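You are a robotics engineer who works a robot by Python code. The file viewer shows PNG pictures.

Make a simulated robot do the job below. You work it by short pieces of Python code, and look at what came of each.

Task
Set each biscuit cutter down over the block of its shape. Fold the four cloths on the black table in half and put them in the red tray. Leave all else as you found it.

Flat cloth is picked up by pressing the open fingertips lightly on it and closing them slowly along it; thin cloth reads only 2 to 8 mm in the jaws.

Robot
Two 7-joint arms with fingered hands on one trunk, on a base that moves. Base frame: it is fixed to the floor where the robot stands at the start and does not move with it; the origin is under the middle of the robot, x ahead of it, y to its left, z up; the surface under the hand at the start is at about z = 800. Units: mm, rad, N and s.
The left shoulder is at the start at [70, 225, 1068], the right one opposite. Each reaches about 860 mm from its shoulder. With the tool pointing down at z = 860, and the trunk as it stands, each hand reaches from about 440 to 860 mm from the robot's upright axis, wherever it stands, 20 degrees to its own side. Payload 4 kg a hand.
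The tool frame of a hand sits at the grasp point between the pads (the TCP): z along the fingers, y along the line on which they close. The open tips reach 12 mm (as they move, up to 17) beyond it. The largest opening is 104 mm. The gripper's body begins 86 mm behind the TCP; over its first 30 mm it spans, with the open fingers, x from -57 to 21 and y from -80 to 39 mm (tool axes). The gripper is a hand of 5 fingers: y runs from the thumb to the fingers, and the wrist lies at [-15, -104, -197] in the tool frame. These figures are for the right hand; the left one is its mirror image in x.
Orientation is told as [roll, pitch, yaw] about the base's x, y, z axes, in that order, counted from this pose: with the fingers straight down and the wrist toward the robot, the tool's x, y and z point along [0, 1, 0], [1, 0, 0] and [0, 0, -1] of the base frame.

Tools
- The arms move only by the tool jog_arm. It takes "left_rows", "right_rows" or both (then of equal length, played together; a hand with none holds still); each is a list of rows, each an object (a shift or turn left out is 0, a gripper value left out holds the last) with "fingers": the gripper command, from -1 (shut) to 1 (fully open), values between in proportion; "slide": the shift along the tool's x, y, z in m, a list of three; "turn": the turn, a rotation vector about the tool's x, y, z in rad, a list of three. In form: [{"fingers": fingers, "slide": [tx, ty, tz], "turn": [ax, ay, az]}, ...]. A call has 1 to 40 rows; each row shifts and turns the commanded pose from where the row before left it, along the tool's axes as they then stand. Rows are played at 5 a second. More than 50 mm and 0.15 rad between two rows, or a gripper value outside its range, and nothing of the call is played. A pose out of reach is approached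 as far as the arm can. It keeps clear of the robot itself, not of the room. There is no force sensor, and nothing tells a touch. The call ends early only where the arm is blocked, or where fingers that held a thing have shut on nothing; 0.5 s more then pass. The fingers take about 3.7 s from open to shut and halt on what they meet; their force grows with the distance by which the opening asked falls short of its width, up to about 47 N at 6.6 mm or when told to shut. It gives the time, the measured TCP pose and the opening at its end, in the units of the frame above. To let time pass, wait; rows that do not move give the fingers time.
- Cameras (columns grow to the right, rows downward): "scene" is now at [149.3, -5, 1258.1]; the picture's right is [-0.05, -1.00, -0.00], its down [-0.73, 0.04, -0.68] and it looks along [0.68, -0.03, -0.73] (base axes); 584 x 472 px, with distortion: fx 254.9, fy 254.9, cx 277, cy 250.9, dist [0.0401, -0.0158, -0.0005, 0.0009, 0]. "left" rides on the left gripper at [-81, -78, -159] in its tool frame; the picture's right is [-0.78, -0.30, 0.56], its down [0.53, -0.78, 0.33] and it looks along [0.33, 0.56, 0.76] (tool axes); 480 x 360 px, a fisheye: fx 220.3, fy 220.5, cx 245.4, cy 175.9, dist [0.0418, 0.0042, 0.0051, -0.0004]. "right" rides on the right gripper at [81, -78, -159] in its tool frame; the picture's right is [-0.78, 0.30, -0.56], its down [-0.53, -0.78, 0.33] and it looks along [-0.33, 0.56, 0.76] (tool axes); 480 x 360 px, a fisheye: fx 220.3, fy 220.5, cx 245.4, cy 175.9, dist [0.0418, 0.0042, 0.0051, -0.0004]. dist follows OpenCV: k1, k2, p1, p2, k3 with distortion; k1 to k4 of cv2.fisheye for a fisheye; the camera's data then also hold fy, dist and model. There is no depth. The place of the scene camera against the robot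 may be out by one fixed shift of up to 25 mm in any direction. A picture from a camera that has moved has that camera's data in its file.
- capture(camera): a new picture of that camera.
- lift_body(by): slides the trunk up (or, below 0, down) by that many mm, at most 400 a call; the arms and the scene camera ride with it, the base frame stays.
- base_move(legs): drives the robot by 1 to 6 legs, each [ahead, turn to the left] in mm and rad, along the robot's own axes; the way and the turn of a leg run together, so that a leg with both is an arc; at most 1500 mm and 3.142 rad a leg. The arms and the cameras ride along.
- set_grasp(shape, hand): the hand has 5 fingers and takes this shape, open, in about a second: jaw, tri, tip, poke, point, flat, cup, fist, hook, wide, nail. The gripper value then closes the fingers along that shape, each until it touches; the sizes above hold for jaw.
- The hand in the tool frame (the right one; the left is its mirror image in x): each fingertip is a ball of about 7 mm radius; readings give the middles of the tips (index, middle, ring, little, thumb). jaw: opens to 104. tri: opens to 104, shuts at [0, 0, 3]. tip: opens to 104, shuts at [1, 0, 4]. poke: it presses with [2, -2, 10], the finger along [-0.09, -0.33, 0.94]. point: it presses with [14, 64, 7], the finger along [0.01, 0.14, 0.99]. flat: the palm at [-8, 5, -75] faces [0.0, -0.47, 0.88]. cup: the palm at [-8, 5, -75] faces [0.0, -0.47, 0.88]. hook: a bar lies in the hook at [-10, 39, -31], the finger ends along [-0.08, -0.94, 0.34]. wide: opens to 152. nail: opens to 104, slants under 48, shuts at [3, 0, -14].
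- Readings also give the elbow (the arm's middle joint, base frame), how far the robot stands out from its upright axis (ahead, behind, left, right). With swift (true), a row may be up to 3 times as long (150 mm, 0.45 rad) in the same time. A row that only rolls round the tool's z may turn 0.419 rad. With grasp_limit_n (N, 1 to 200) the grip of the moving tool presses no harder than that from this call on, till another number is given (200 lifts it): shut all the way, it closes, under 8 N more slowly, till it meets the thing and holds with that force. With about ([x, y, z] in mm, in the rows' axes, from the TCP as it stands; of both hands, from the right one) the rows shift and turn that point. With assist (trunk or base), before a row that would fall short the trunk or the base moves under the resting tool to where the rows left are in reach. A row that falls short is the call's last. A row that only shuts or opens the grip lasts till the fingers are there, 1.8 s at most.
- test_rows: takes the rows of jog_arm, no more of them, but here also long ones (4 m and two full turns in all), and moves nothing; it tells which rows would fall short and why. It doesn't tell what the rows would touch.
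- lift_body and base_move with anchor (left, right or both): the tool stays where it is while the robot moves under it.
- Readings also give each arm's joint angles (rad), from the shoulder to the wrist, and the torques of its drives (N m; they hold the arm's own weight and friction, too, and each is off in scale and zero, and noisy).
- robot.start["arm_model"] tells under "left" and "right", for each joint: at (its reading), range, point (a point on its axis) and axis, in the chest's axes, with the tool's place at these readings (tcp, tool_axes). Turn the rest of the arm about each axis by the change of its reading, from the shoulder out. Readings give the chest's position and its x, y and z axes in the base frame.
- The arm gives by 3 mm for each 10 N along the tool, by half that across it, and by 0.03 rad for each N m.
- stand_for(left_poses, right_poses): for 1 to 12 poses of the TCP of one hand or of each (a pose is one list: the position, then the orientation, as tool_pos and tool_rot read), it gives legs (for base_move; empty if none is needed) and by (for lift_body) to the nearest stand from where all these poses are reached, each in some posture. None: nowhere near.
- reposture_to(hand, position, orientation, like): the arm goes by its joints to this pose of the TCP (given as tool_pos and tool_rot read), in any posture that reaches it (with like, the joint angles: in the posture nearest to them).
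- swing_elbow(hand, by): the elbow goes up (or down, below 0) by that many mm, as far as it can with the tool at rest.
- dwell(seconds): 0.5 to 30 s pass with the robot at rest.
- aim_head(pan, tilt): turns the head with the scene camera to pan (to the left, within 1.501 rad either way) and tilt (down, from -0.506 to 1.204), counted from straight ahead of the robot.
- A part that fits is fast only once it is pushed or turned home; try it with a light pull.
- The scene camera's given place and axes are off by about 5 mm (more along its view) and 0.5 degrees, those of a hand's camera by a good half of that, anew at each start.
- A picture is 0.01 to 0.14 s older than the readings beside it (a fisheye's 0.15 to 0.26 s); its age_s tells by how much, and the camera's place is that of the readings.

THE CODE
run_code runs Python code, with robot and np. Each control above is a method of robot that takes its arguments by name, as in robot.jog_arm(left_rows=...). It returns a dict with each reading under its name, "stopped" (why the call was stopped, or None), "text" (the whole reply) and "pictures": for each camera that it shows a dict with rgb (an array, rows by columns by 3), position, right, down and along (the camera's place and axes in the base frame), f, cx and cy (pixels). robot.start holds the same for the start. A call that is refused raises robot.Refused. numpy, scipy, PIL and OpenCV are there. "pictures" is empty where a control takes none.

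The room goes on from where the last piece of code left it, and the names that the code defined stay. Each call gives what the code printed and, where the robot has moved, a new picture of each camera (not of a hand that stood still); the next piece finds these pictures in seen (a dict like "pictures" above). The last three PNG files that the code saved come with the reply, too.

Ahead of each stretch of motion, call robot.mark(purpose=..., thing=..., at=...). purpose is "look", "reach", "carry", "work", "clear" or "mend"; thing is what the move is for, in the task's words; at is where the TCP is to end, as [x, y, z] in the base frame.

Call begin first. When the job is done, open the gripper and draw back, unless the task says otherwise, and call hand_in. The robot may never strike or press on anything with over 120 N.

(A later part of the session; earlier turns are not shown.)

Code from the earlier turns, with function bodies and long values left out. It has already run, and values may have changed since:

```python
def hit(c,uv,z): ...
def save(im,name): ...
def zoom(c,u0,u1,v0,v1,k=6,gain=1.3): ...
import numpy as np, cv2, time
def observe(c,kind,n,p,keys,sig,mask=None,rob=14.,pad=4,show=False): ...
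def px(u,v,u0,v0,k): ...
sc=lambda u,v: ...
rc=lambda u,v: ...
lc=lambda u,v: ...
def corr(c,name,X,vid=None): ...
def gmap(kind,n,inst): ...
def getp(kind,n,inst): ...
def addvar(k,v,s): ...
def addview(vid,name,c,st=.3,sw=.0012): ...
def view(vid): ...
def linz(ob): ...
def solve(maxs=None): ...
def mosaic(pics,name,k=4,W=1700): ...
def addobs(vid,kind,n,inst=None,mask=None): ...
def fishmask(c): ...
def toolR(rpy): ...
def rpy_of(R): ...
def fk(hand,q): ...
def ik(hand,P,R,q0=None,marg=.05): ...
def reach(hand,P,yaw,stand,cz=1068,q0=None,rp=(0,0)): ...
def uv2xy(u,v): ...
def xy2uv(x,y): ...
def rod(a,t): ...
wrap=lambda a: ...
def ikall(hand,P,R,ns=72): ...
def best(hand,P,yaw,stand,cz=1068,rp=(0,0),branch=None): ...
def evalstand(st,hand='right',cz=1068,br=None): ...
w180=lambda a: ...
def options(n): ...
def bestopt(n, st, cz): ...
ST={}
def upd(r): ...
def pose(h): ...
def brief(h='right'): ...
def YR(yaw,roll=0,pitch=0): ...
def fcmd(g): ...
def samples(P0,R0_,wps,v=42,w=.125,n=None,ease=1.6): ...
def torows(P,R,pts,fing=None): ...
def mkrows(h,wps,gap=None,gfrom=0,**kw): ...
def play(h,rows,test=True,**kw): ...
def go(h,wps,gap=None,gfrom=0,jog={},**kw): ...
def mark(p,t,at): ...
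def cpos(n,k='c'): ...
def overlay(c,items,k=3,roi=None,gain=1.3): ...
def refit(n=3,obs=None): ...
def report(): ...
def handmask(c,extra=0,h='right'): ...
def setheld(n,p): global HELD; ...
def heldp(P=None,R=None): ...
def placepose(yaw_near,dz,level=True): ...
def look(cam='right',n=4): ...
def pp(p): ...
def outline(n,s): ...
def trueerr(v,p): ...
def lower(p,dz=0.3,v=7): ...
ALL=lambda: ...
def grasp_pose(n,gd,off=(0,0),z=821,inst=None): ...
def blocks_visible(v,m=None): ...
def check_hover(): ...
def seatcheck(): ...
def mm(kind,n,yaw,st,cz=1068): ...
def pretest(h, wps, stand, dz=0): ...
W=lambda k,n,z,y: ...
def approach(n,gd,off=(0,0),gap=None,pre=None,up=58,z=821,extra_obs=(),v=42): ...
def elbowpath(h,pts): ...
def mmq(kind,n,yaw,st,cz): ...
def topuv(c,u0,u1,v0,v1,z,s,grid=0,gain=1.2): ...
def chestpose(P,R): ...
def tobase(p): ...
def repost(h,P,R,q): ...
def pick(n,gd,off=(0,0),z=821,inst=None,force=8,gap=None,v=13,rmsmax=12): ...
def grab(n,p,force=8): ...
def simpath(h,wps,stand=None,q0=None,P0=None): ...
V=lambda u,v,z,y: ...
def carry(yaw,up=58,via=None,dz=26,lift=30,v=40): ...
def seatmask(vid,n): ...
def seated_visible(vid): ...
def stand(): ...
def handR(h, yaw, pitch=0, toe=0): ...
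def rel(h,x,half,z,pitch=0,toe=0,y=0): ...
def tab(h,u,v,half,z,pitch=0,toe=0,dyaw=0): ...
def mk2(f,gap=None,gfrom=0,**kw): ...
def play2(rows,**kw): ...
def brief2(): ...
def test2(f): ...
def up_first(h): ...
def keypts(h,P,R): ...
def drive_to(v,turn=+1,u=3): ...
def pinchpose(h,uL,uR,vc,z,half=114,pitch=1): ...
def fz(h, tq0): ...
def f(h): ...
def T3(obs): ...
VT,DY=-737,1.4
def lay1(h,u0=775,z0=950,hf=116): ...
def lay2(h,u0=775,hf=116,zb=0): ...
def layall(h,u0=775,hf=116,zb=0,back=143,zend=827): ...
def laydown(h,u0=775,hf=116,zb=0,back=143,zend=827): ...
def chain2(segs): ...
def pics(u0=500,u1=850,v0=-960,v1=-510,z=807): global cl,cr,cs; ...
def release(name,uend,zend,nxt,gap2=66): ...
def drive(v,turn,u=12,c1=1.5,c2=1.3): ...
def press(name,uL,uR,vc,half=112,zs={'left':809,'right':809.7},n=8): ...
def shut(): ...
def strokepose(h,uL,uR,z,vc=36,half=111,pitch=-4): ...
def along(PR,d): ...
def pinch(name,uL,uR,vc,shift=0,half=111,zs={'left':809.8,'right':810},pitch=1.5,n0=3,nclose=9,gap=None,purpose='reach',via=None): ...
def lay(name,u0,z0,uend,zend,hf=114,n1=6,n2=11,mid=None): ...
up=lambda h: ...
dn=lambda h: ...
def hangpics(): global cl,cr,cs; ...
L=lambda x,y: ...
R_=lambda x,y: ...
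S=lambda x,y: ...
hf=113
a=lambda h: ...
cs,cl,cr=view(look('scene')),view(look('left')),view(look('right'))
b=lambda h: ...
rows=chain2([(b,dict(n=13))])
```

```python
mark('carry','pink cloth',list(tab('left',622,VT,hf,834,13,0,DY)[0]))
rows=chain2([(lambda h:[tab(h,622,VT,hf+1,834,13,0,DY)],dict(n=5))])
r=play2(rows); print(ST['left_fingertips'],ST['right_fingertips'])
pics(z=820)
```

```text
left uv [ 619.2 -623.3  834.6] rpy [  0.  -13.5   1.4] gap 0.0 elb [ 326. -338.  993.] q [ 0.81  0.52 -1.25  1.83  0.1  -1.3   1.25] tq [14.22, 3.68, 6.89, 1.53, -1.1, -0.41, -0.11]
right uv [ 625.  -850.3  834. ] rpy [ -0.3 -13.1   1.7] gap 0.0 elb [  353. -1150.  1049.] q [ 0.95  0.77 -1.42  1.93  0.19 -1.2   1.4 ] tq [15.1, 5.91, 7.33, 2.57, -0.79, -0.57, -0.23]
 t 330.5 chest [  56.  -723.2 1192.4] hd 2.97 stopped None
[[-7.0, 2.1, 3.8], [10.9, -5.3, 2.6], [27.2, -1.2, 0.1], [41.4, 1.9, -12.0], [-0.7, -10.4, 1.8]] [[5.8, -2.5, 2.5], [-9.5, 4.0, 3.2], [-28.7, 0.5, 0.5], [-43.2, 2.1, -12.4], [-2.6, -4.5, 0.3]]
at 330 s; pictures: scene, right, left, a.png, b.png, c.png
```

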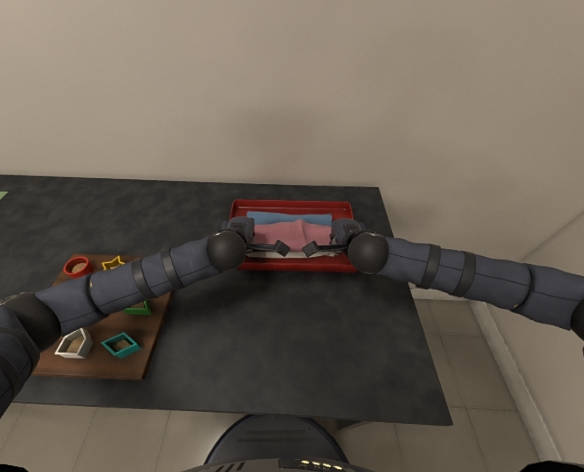

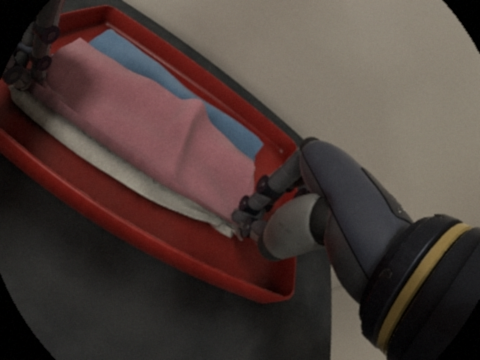

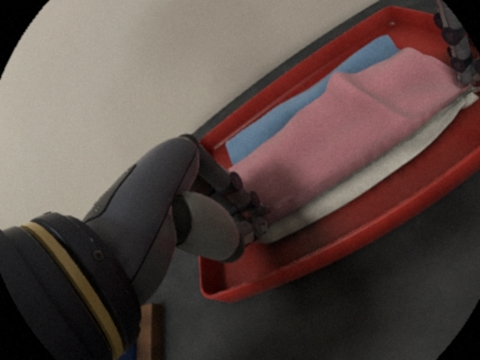

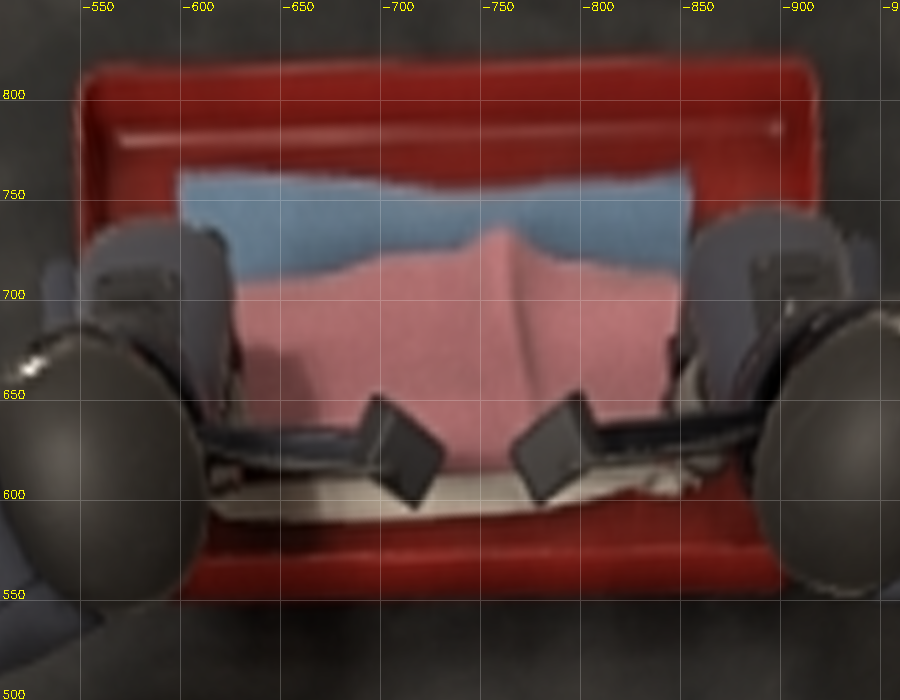

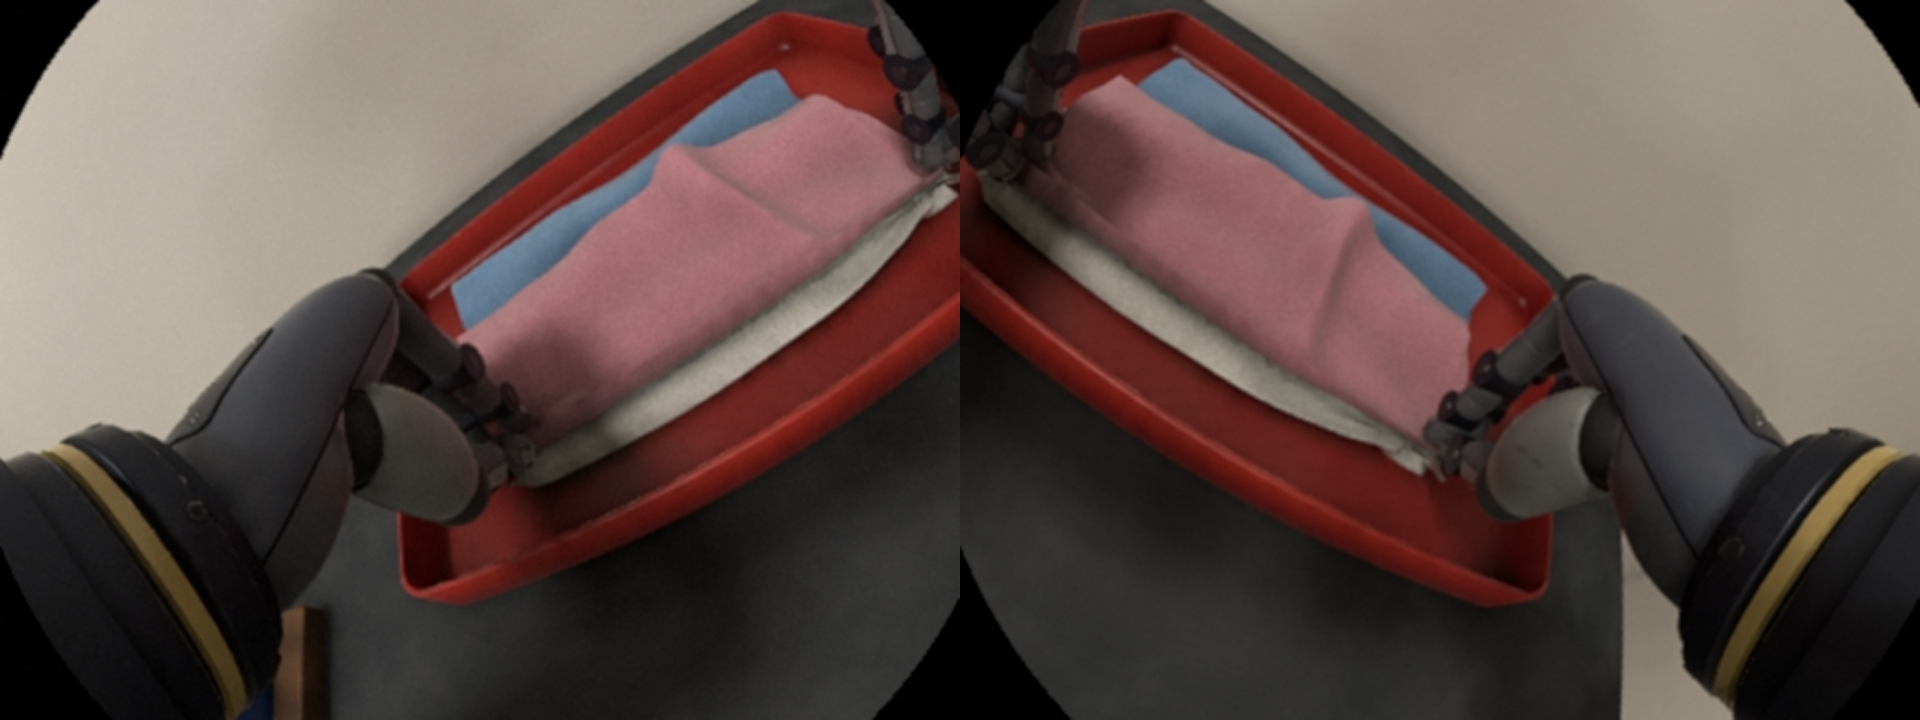

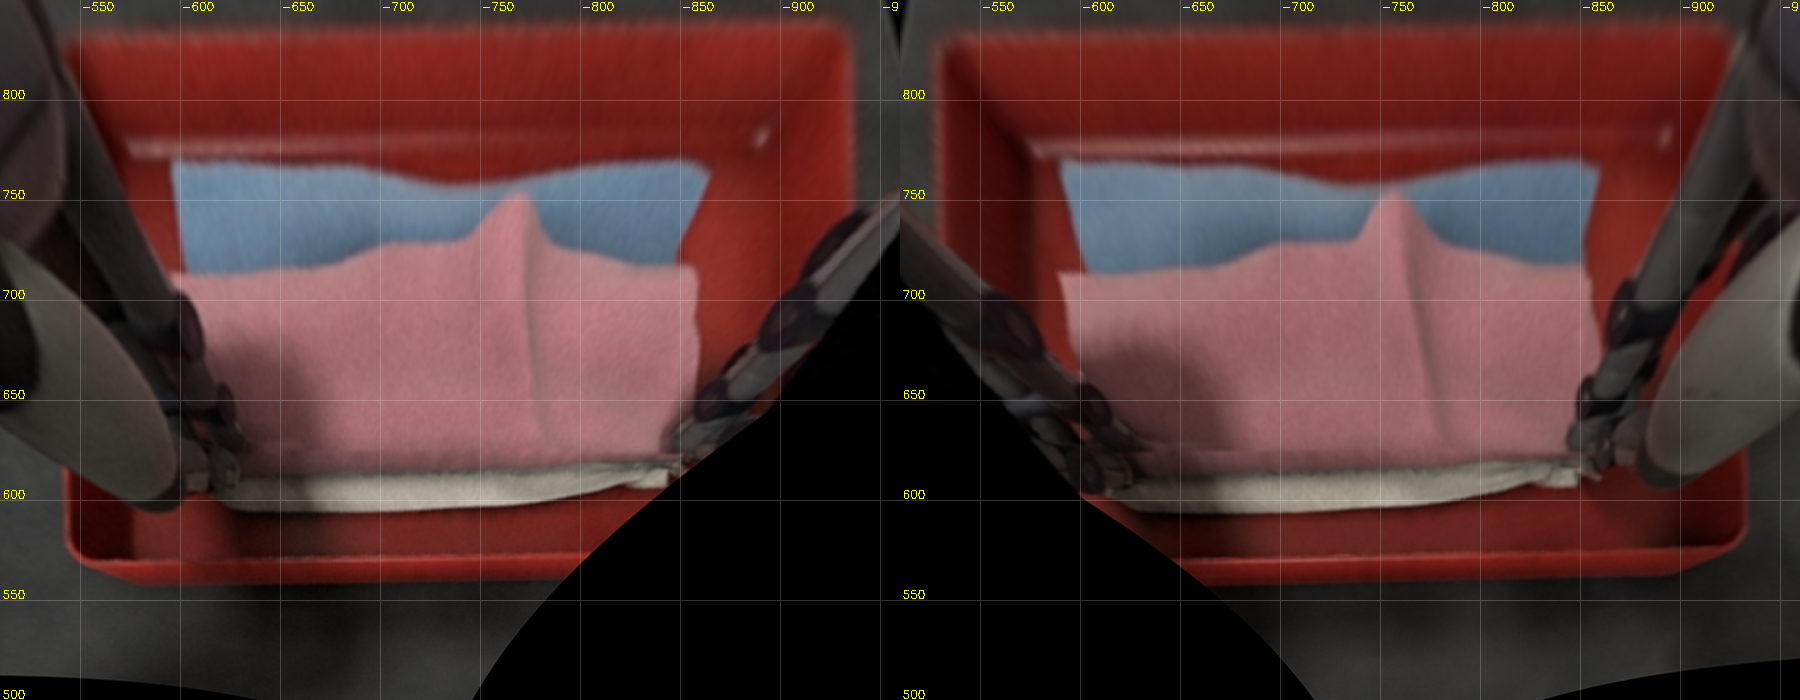

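```python
mark('mend','pink cloth',list(tab('left',762,VT,hf,1000,13,0,DY)[0]))
a=lambda h:[tab(h,645,VT,hf+1,870,13,0,DY),tab(h,690,VT,hf+1,935,13,0,DY),tab(h,735,VT,hf+1,990,13,0,DY),tab(h,762,VT,hf+1,1000,13,0,DY)]
rows=chain2([(a,dict(n=12))])
r=play2(rows); print(ST['left_fingertips'],ST['right_fingertips'])
cs,cl,cr=view(look('scene')),view(look('left')),view(look('right'))
save(zoom(cs,215,365,140,265,9,1.5),'a')
save(np.hstack([zoom(cl,230,480,50,330,4,1.4),zoom(cr,0,250,50,330,4,1.4)]),'b')
```

```text
left uv [ 759.5 -623.3  998.1] rpy [  0.  -12.8   1.4] gap 0.0 elb [ 410. -391. 1089.] q [ 1.21  0.33 -1.09  1.41  0.48 -1.3   0.91] tq [19.05, 3.01, 7.25, 0.12, -1.4, -0.02, -0.11]
right uv [ 764.5 -851.5  999.2] rpy [ -0.  -12.8   1.3] gap 0.0 elb [  419. -1104.  1128.] q [ 1.32  0.61 -1.27  1.54  0.65 -1.19  1.  ] tq [19.76, 4.28, 7.94, 1.45, -1.12, -0.22, -0.17]
 t 333.3 chest [  56.  -723.2 1192.7] hd 2.97 stopped None
[[-7.0, 2.1, 3.8], [10.9, -5.3, 2.6], [27.2, -1.2, 0.1], [41.4, 1.9, -12.0], [-0.7, -10.4, 1.8]] [[5.8, -2.5, 2.5], [-9.5, 4.0, 3.2], [-28.7, 0.5, 0.5], [-43.2, 2.1, -12.4], [-2.1, -5.9, 0.0]]
at 334 s; pictures: scene, right, left, a.png, b.png
```

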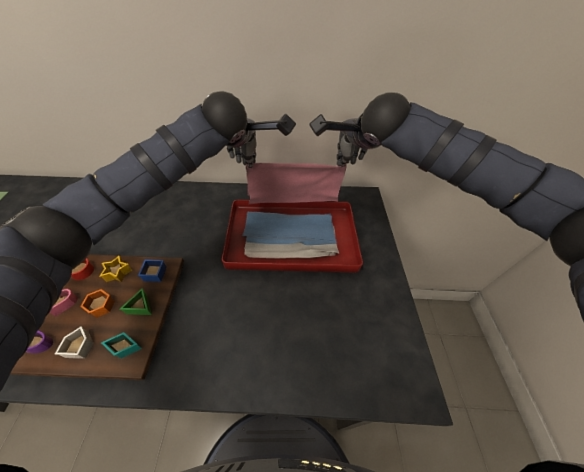

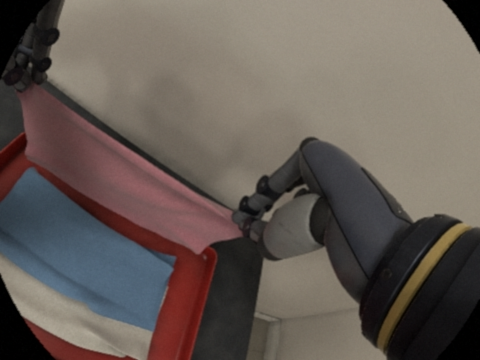

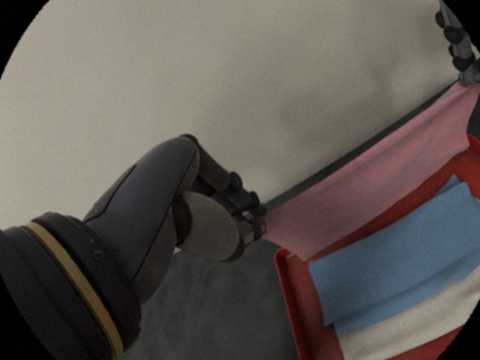

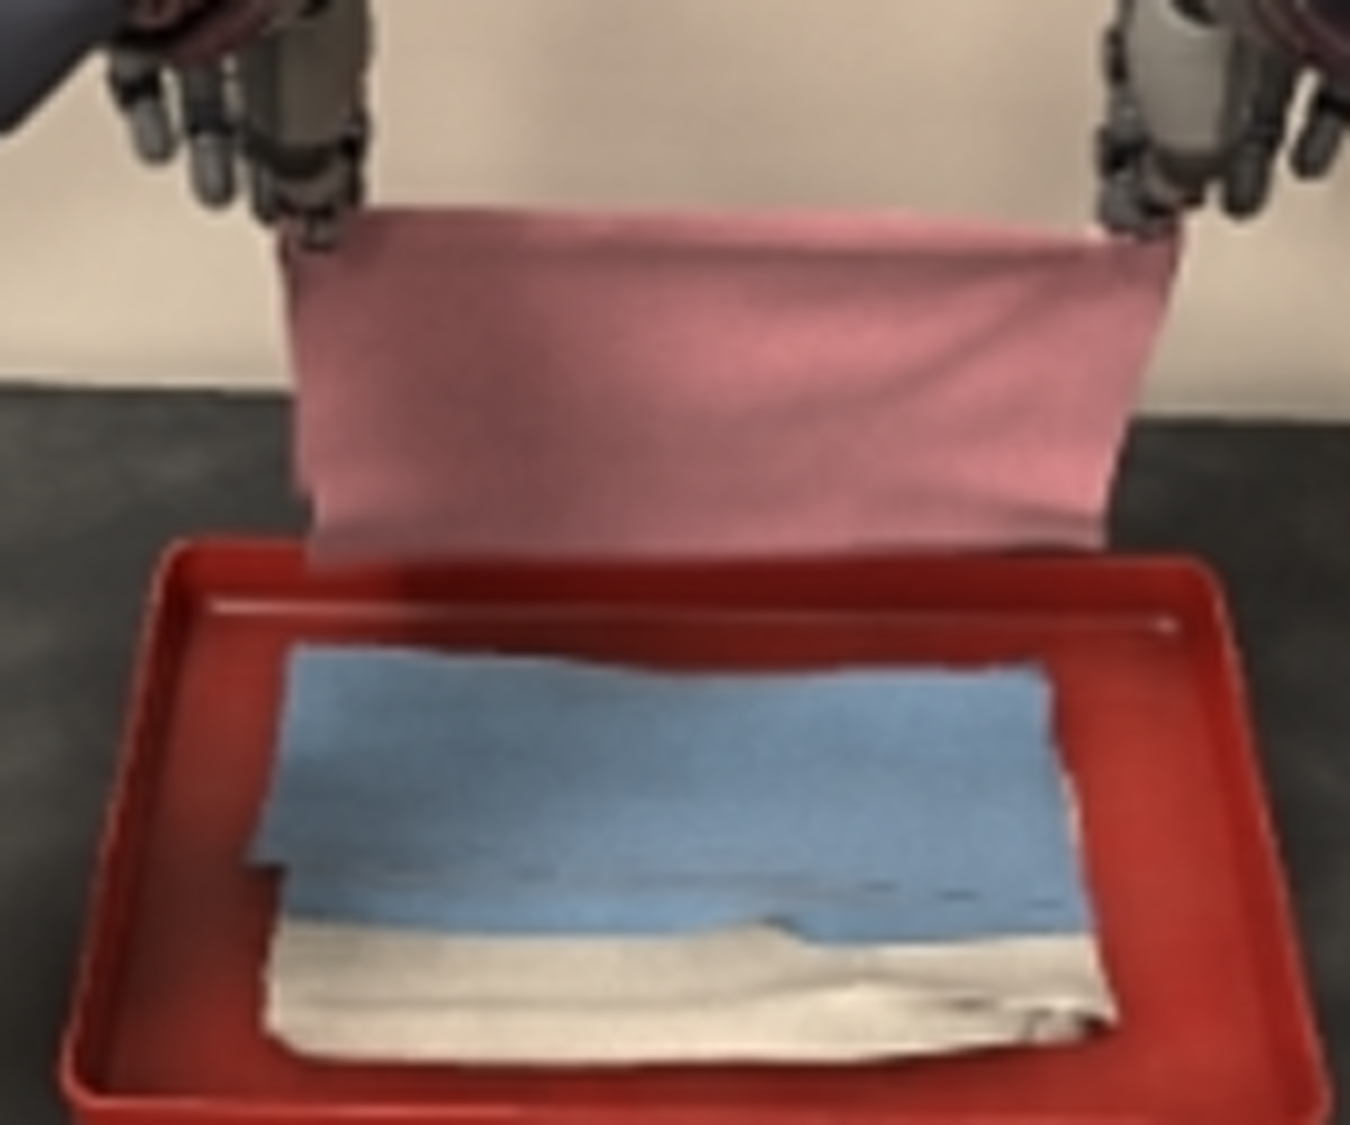

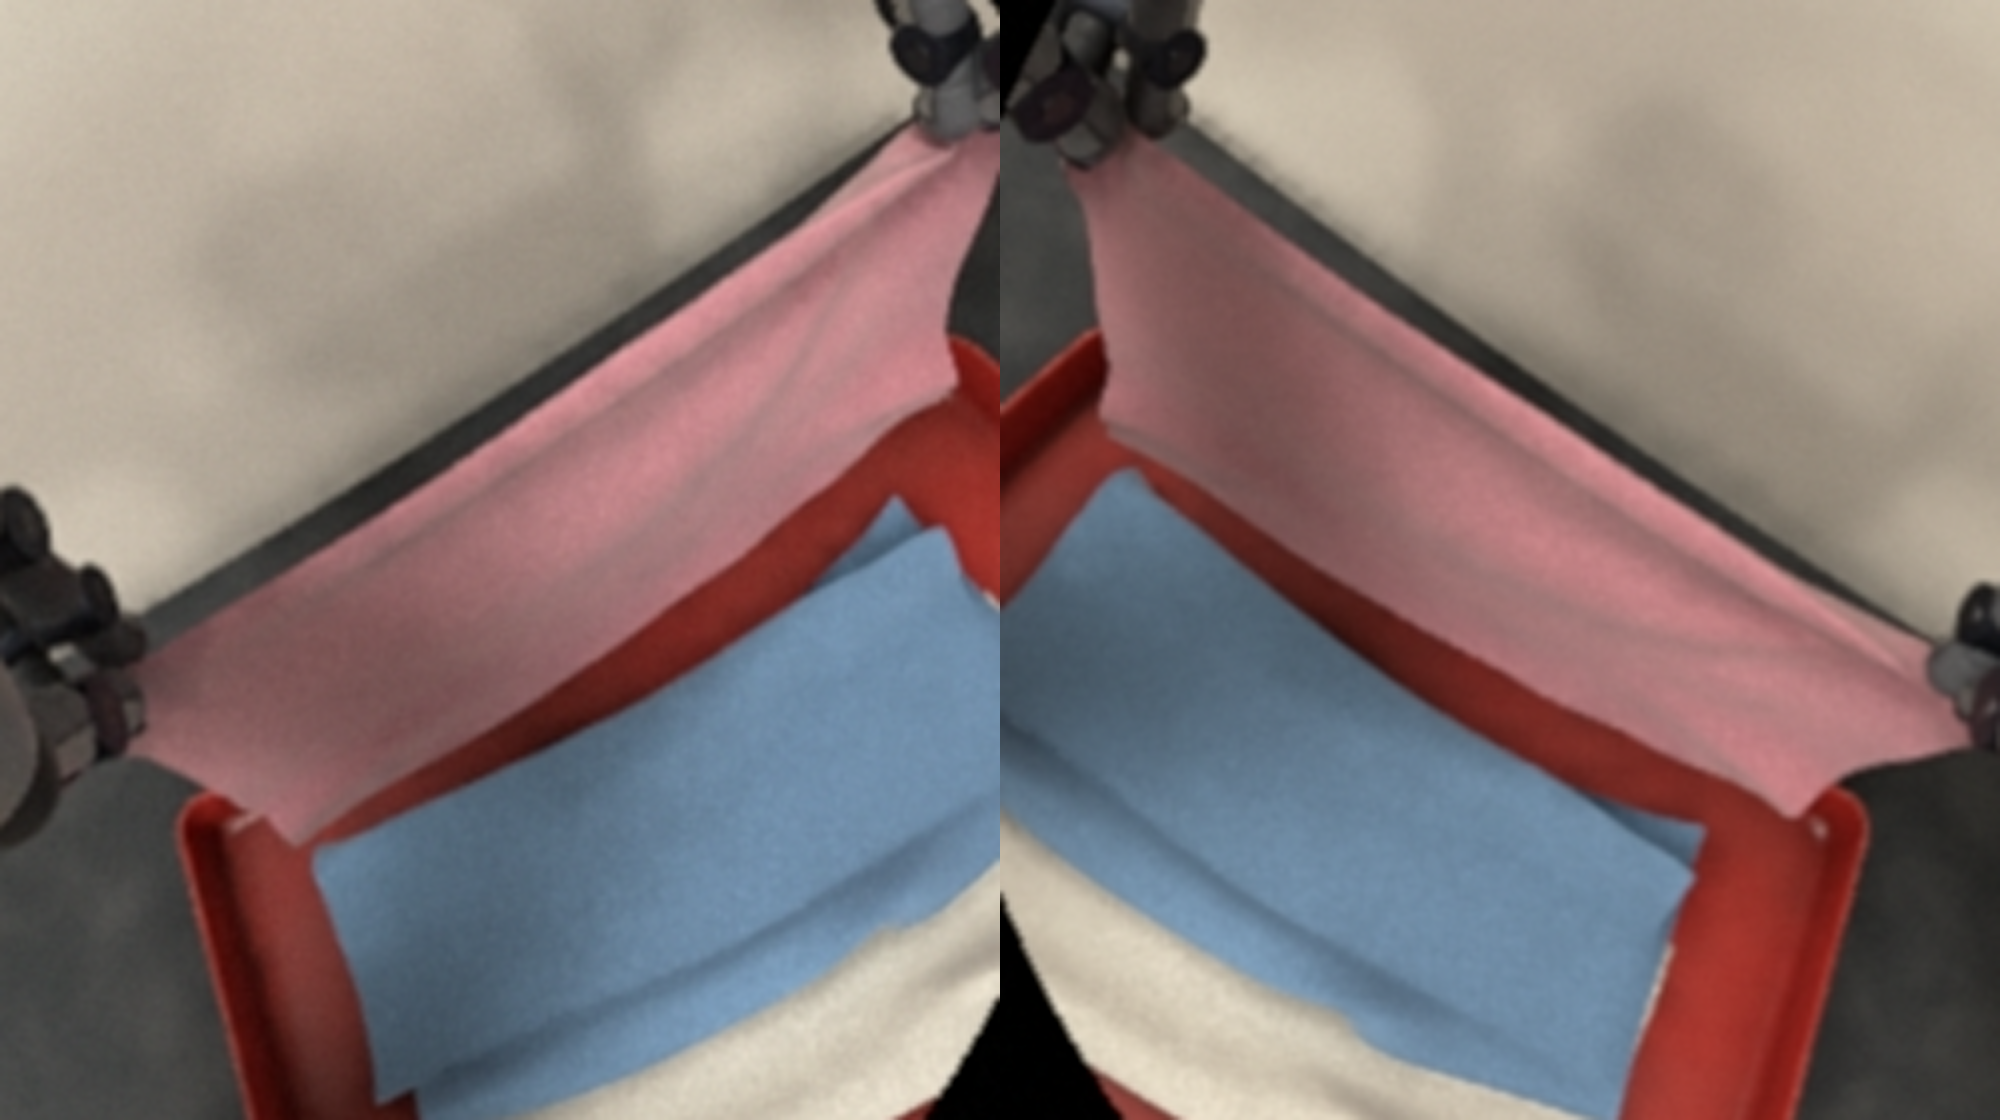

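```python
L=lambda x,y:(cl,px(x,y,230,50,4)); R_=lambda x,y:(cr,px(x-1000,y,0,50,4)); S=lambda x,y:(cs,px(x,y,215,140,9))
for n,o in [('near L',[L(297,848),R_(1108,435),S(310,572)]),('near R',[L(957,385),R_(1797,820),S(1107,535)]),('blue fold L',[L(312,852),R_(1130,465),S(290,645)]),('blue fold R top',[L(945,527),R_(1695,878),S(1053,685)]),('blue fold R low',[L(895,493),R_(1707,827),S(1043,660)]),('blue top hem L',[L(377,1103),S(245,862)])]:
    p,e=T3(o); print(n,p,np.round([np.linalg.norm(x) for x in e],1))
for z in range(860,910,10):
    P=hit(cs,px(297,490,215,140,9),z); print(z,np.round(xy2uv(*P[:2])))
```

```text
near L [ 753.5 -609.8  861.3] [0.3 0.8 0.2]
near R [ 766.  -866.7  877.1] [0.8 0.7 0.7]
blue fold L [ 767.1 -598.3  815.1] [0.9 0.8 0.2]
blue fold R top [ 749.1 -856.1  826.2] [0.4 0.3 0.2]
blue fold R low [ 774.6 -856.9  812.8] [0.2 0.1 0.1]
blue top hem L [ 668.7 -595.1  813.9] [0.3 0.1]
860 [ 794. -601.]
870 [ 783. -603.]
880 [ 771. -606.]
890 [ 759. -608.]
900 [ 747. -610.]
at 334 s; pictures: none, as the robot has not moved
```

```python
mark('carry','pink cloth',list(tab('left',623,VT,hf,832,15,0,DY)[0]))
b=lambda h:[tab(h,763,VT,hf+1,972,13,0,DY),tab(h,752,VT,hf+1,954,13,0,DY),tab(h,729,VT,hf+1,930,14,0,DY),tab(h,674,VT,hf+1,878,15,0,DY),tab(h,623,VT,hf+1,832,15,0,DY)]
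rows=chain2([(b,dict(n=14))])
r=play2(rows); print(ST['left_fingertips'],ST['right_fingertips'])
pics(z=820)
```

```text
left uv [ 620.8 -622.7  833.3] rpy [ -0.  -15.    1.6] gap 0.0 elb [ 323. -337.  990.] q [ 0.8   0.52 -1.25  1.83  0.06 -1.29  1.26] tq [13.95, 4.05, 6.74, 1.42, -1.17, -0.51, -0.12]
right uv [ 627.  -851.   832.5] rpy [  0.  -15.3   1.4] gap 0.0 elb [  349. -1150.  1043.] q [ 0.92  0.77 -1.41  1.93  0.12 -1.19  1.42] tq [14.52, 5.75, 6.89, 2.69, -0.89, -0.8, -0.2]
 t 337.1 chest [  55.9 -723.4 1192.4] hd 2.97 stopped None
[[-7.0, 2.1, 3.8], [10.9, -5.3, 2.6], [27.2, -1.2, 0.1], [41.4, 1.9, -12.0], [-0.7, -10.4, 1.8]] [[5.8, -2.5, 2.5], [-9.5, 4.0, 3.2], [-28.7, 0.5, 0.5], [-43.2, 2.1, -12.4], [-2.1, -5.9, 0.0]]
at 337 s; pictures: scene, right, left, a.png, b.png, c.png
```

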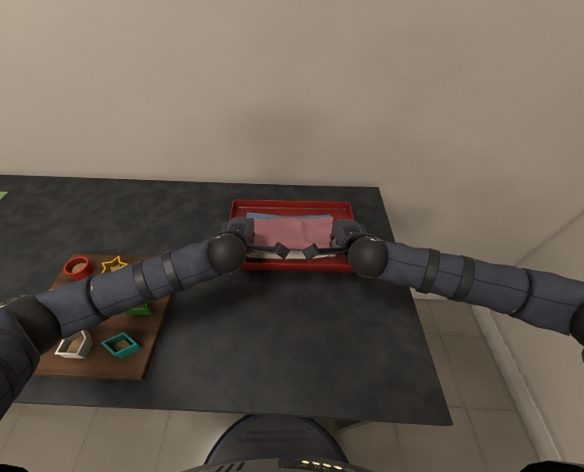

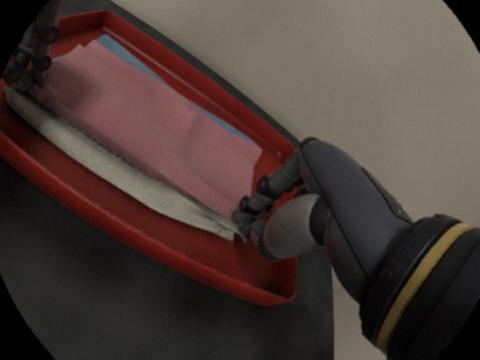

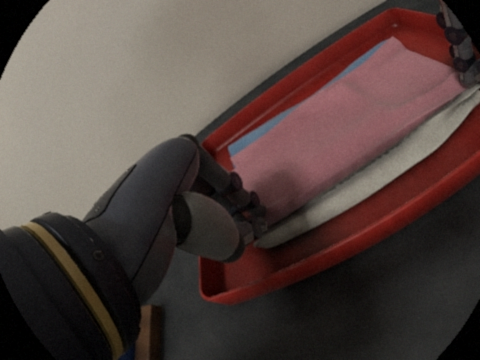

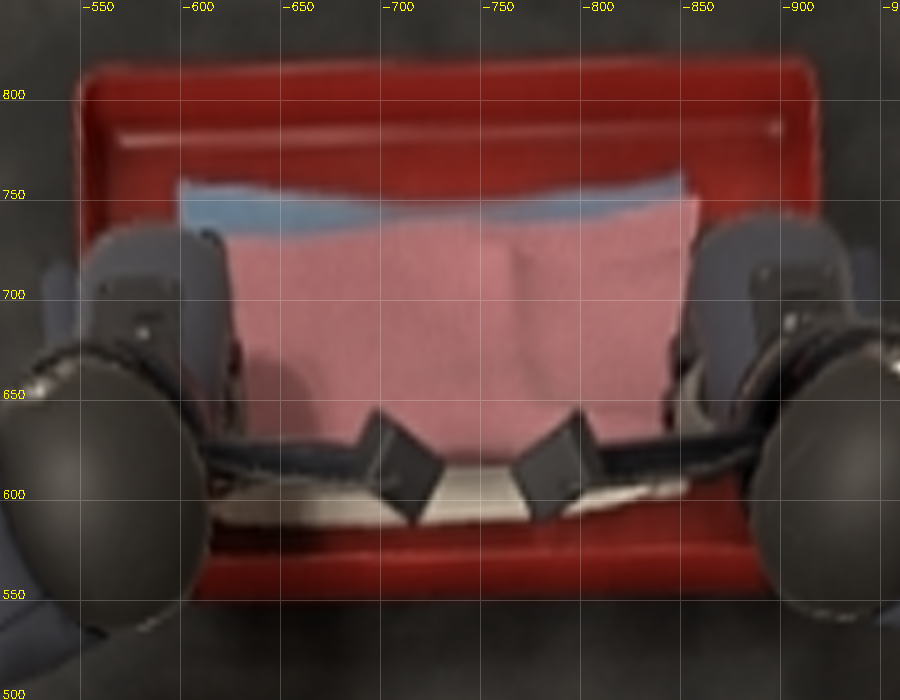

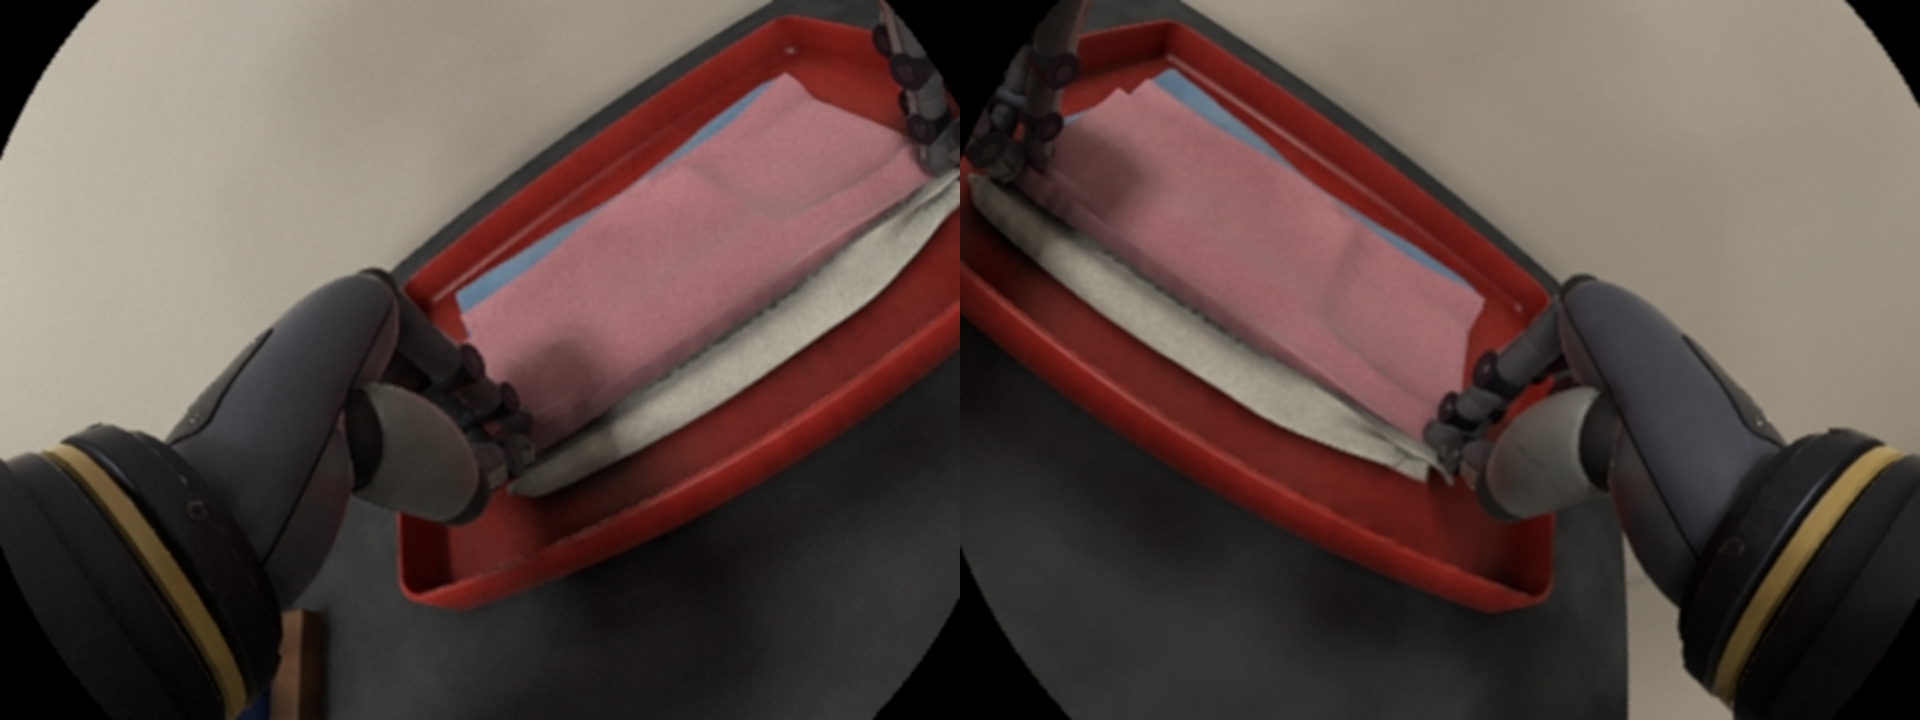

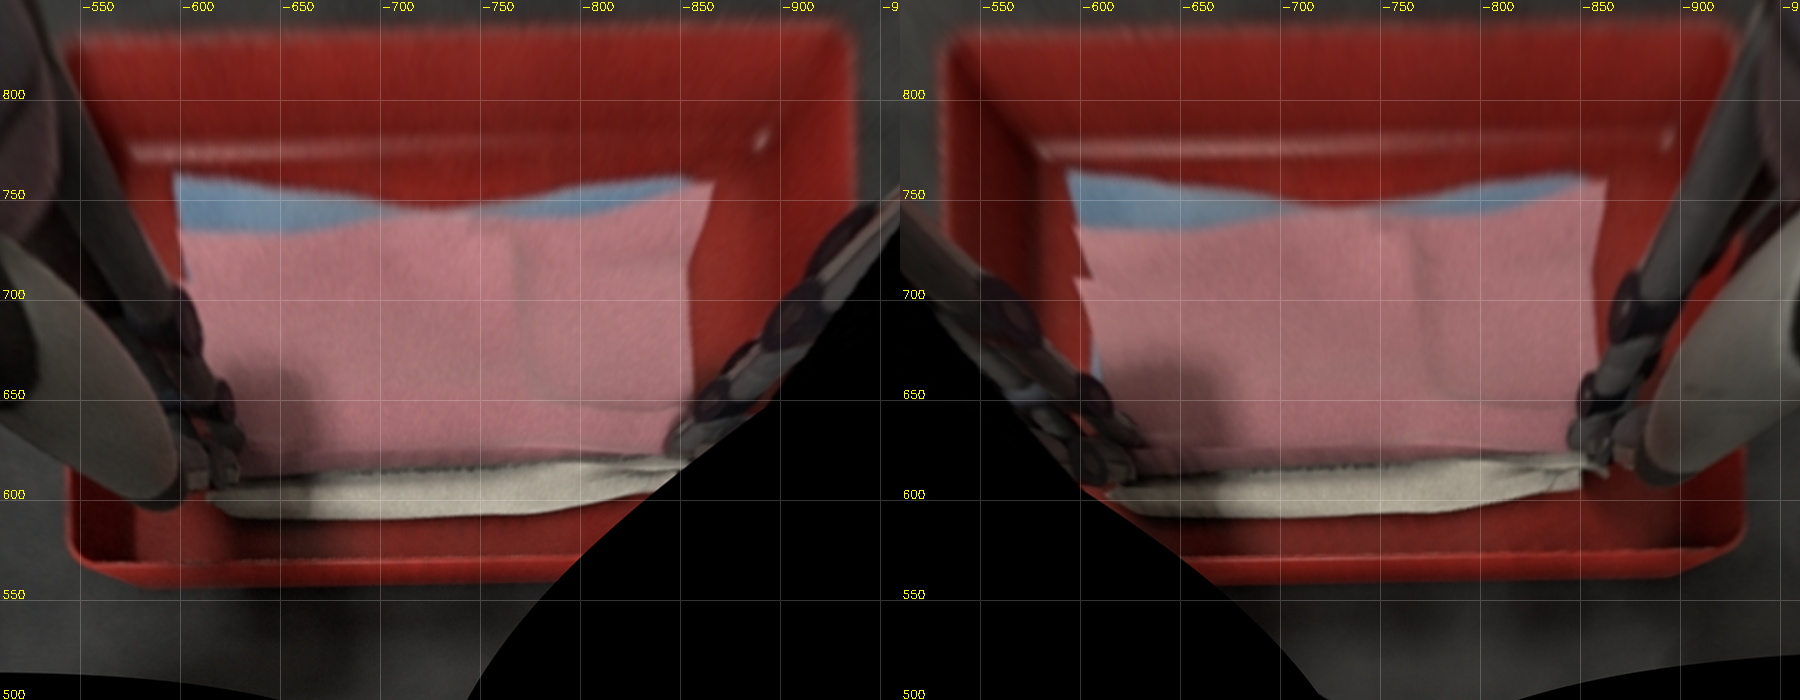

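```python
mark('clear','pink cloth',list(rel('left',600,113,935,3)[0]))
rows=chain2([(lambda h:[tab(h,622,VT,hf+1,837,13,0,DY)],dict(n=6,gap=22)),
             (lambda h:[tab(h,621,VT,hf+2,870,10,0,DY),rel(h,600,113,935,3)],dict(n=7,gap=49,gfrom=3))])
r=play2(rows); print(ST['left_fingertips'],ST['right_fingertips'])
pics(z=820)
```

```text
left uv [ 649.9 -579.7  935.5] rpy [-0.2 -3.1  2.7] gap 48.0 elb [ 359. -324. 1051.] q [ 1.03  0.55 -1.07  1.79  0.56 -1.47  1.01] tq [15.49, 2.84, 6.66, 1.13, -0.89, 0.42, 0.1]
right uv [ 660.7 -806.1  934.6] rpy [-0.2 -2.9  3.2] gap 48.6 elb [  410. -1103.  1095.] q [ 1.2   0.61 -1.29  1.79  0.66 -1.39  1.14] tq [17.87, 2.27, 7.85, 2.75, -0.65, 0.36, -0.1]
 t 340.2 chest [  55.9 -723.4 1191.4] hd 2.97 stopped None
[[-5.4, 30.1, 4.5], [10.6, 32.7, 3.6], [28.5, 31.3, -0.5], [41.6, 34.2, -12.0], [0.3, -33.4, 4.0]] [[6.1, 30.9, 3.7], [-10.3, 30.9, 3.6], [-27.8, 31.7, 0.7], [-42.9, 33.8, -12.5], [0.0, -32.1, 2.3]]
at 340 s; pictures: scene, right, left, a.png, b.png, c.png
```

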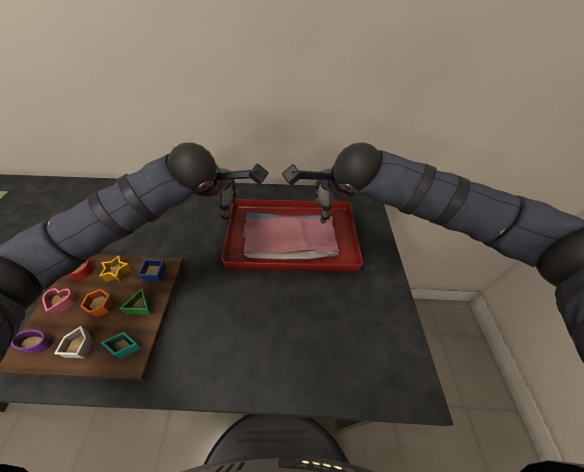

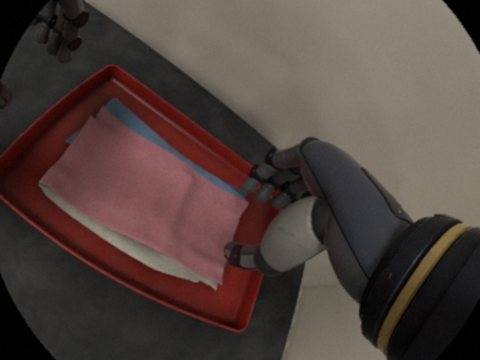

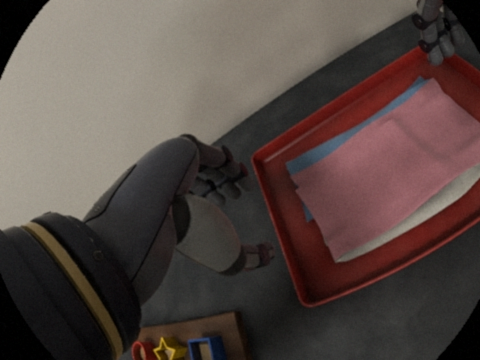

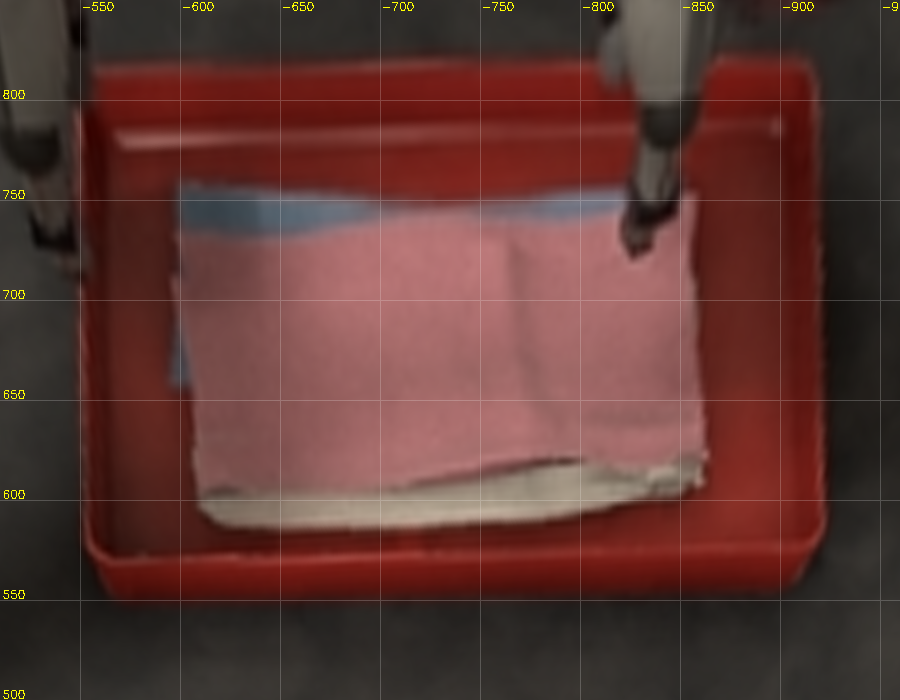

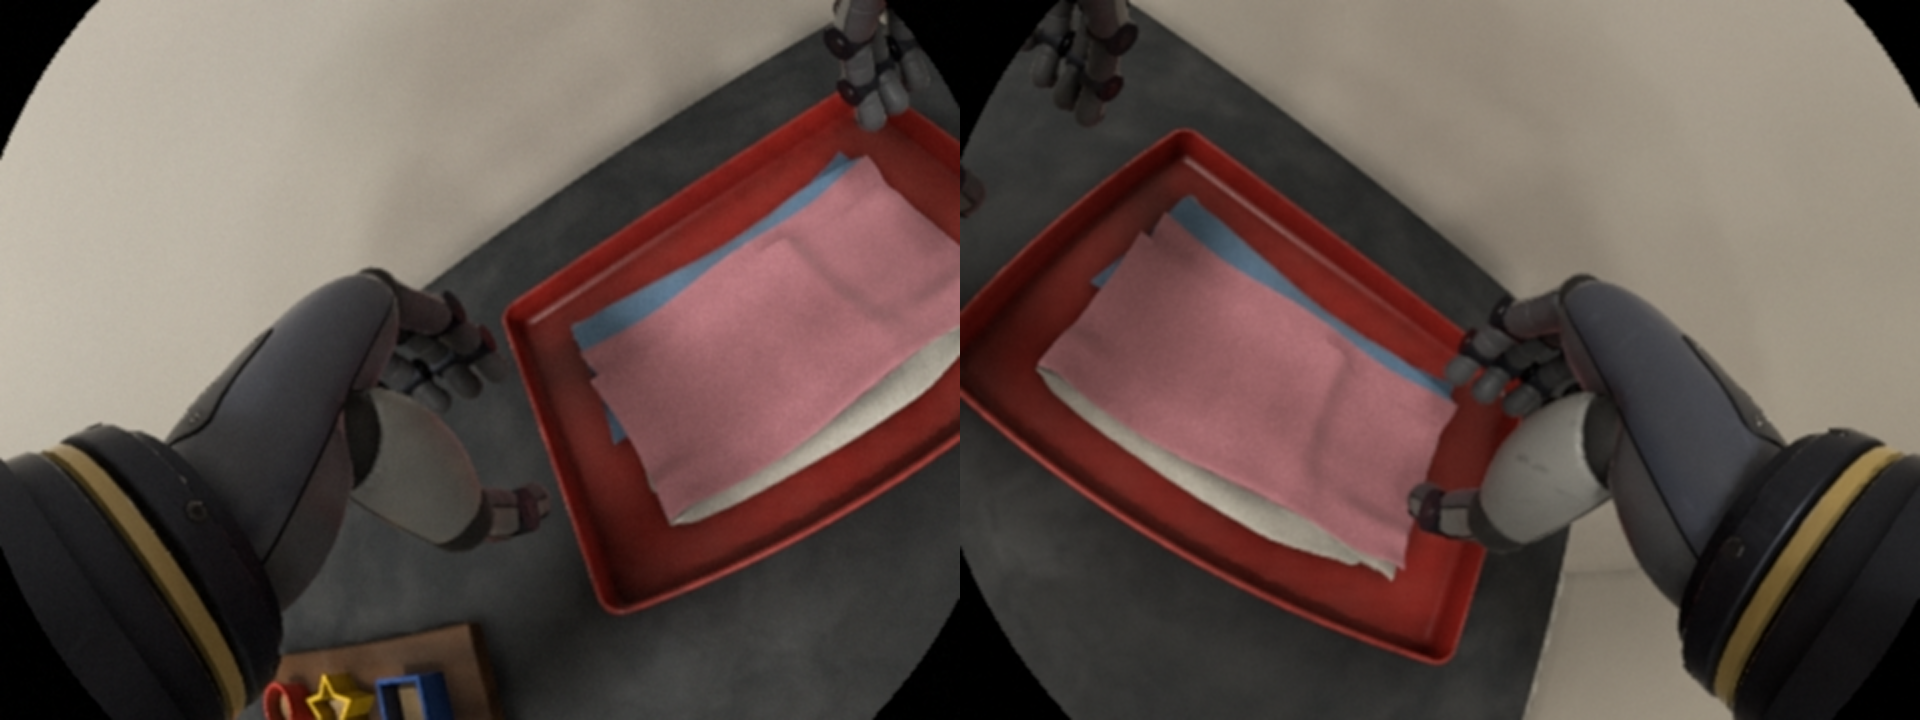

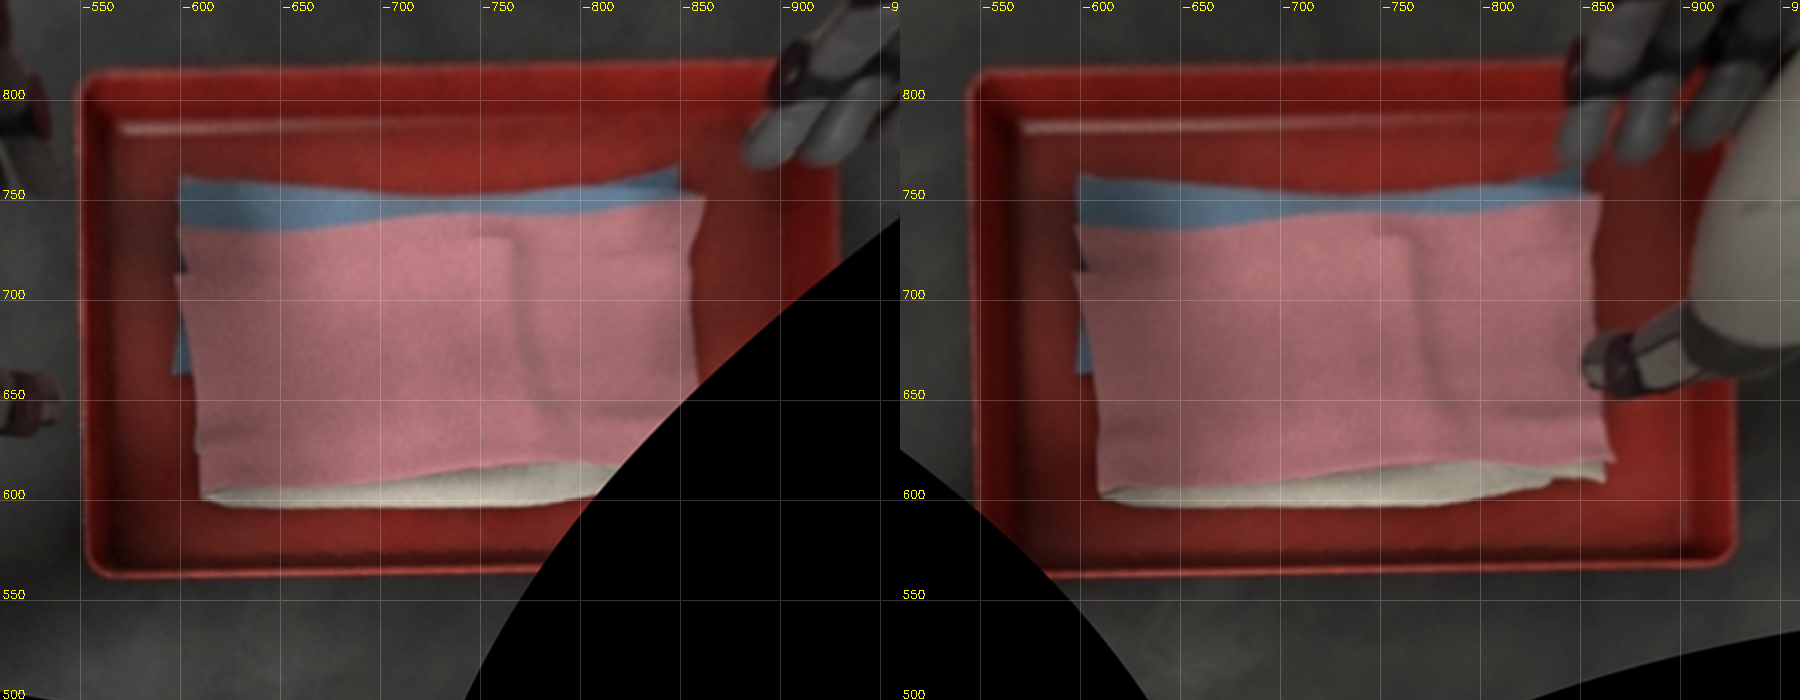

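```python
mark('reach','green cloth',list(tab('left',620,325,113,935)[0]))
r=drive(308,+1,u=22,c1=0,c2=0)
pics(530,890,150,530,803)
```

```text
[[0.0, 1.5518505965343081], [1031.9554865378393, 0.0], [0.0, -1.6036066782019978]]
left uv [572.3 436.3 934.8] rpy [-0.2 -3.1  0.8] gap 48.0 elb [ 290.  702. 1051.] q [ 1.03  0.55 -1.07  1.79  0.56 -1.47  1.  ] tq [15.69, 1.32, 7.13, 1.39, -0.83, 0.35, 0.03]
right uv [575.5 209.1 934.4] rpy [-0.1 -2.9  1.1] gap 48.6 elb [ 314.  -79. 1094.] q [ 1.2   0.61 -1.29  1.79  0.66 -1.39  1.14] tq [17.51, 2.31, 8.05, 2.41, -0.61, 0.34, -0.04]
 t 353.7 chest [ -26.4  312.5 1191.4] hd 1.04 stopped None
at 354 s; pictures: scene, right, left, a.png, b.png, c.png
```

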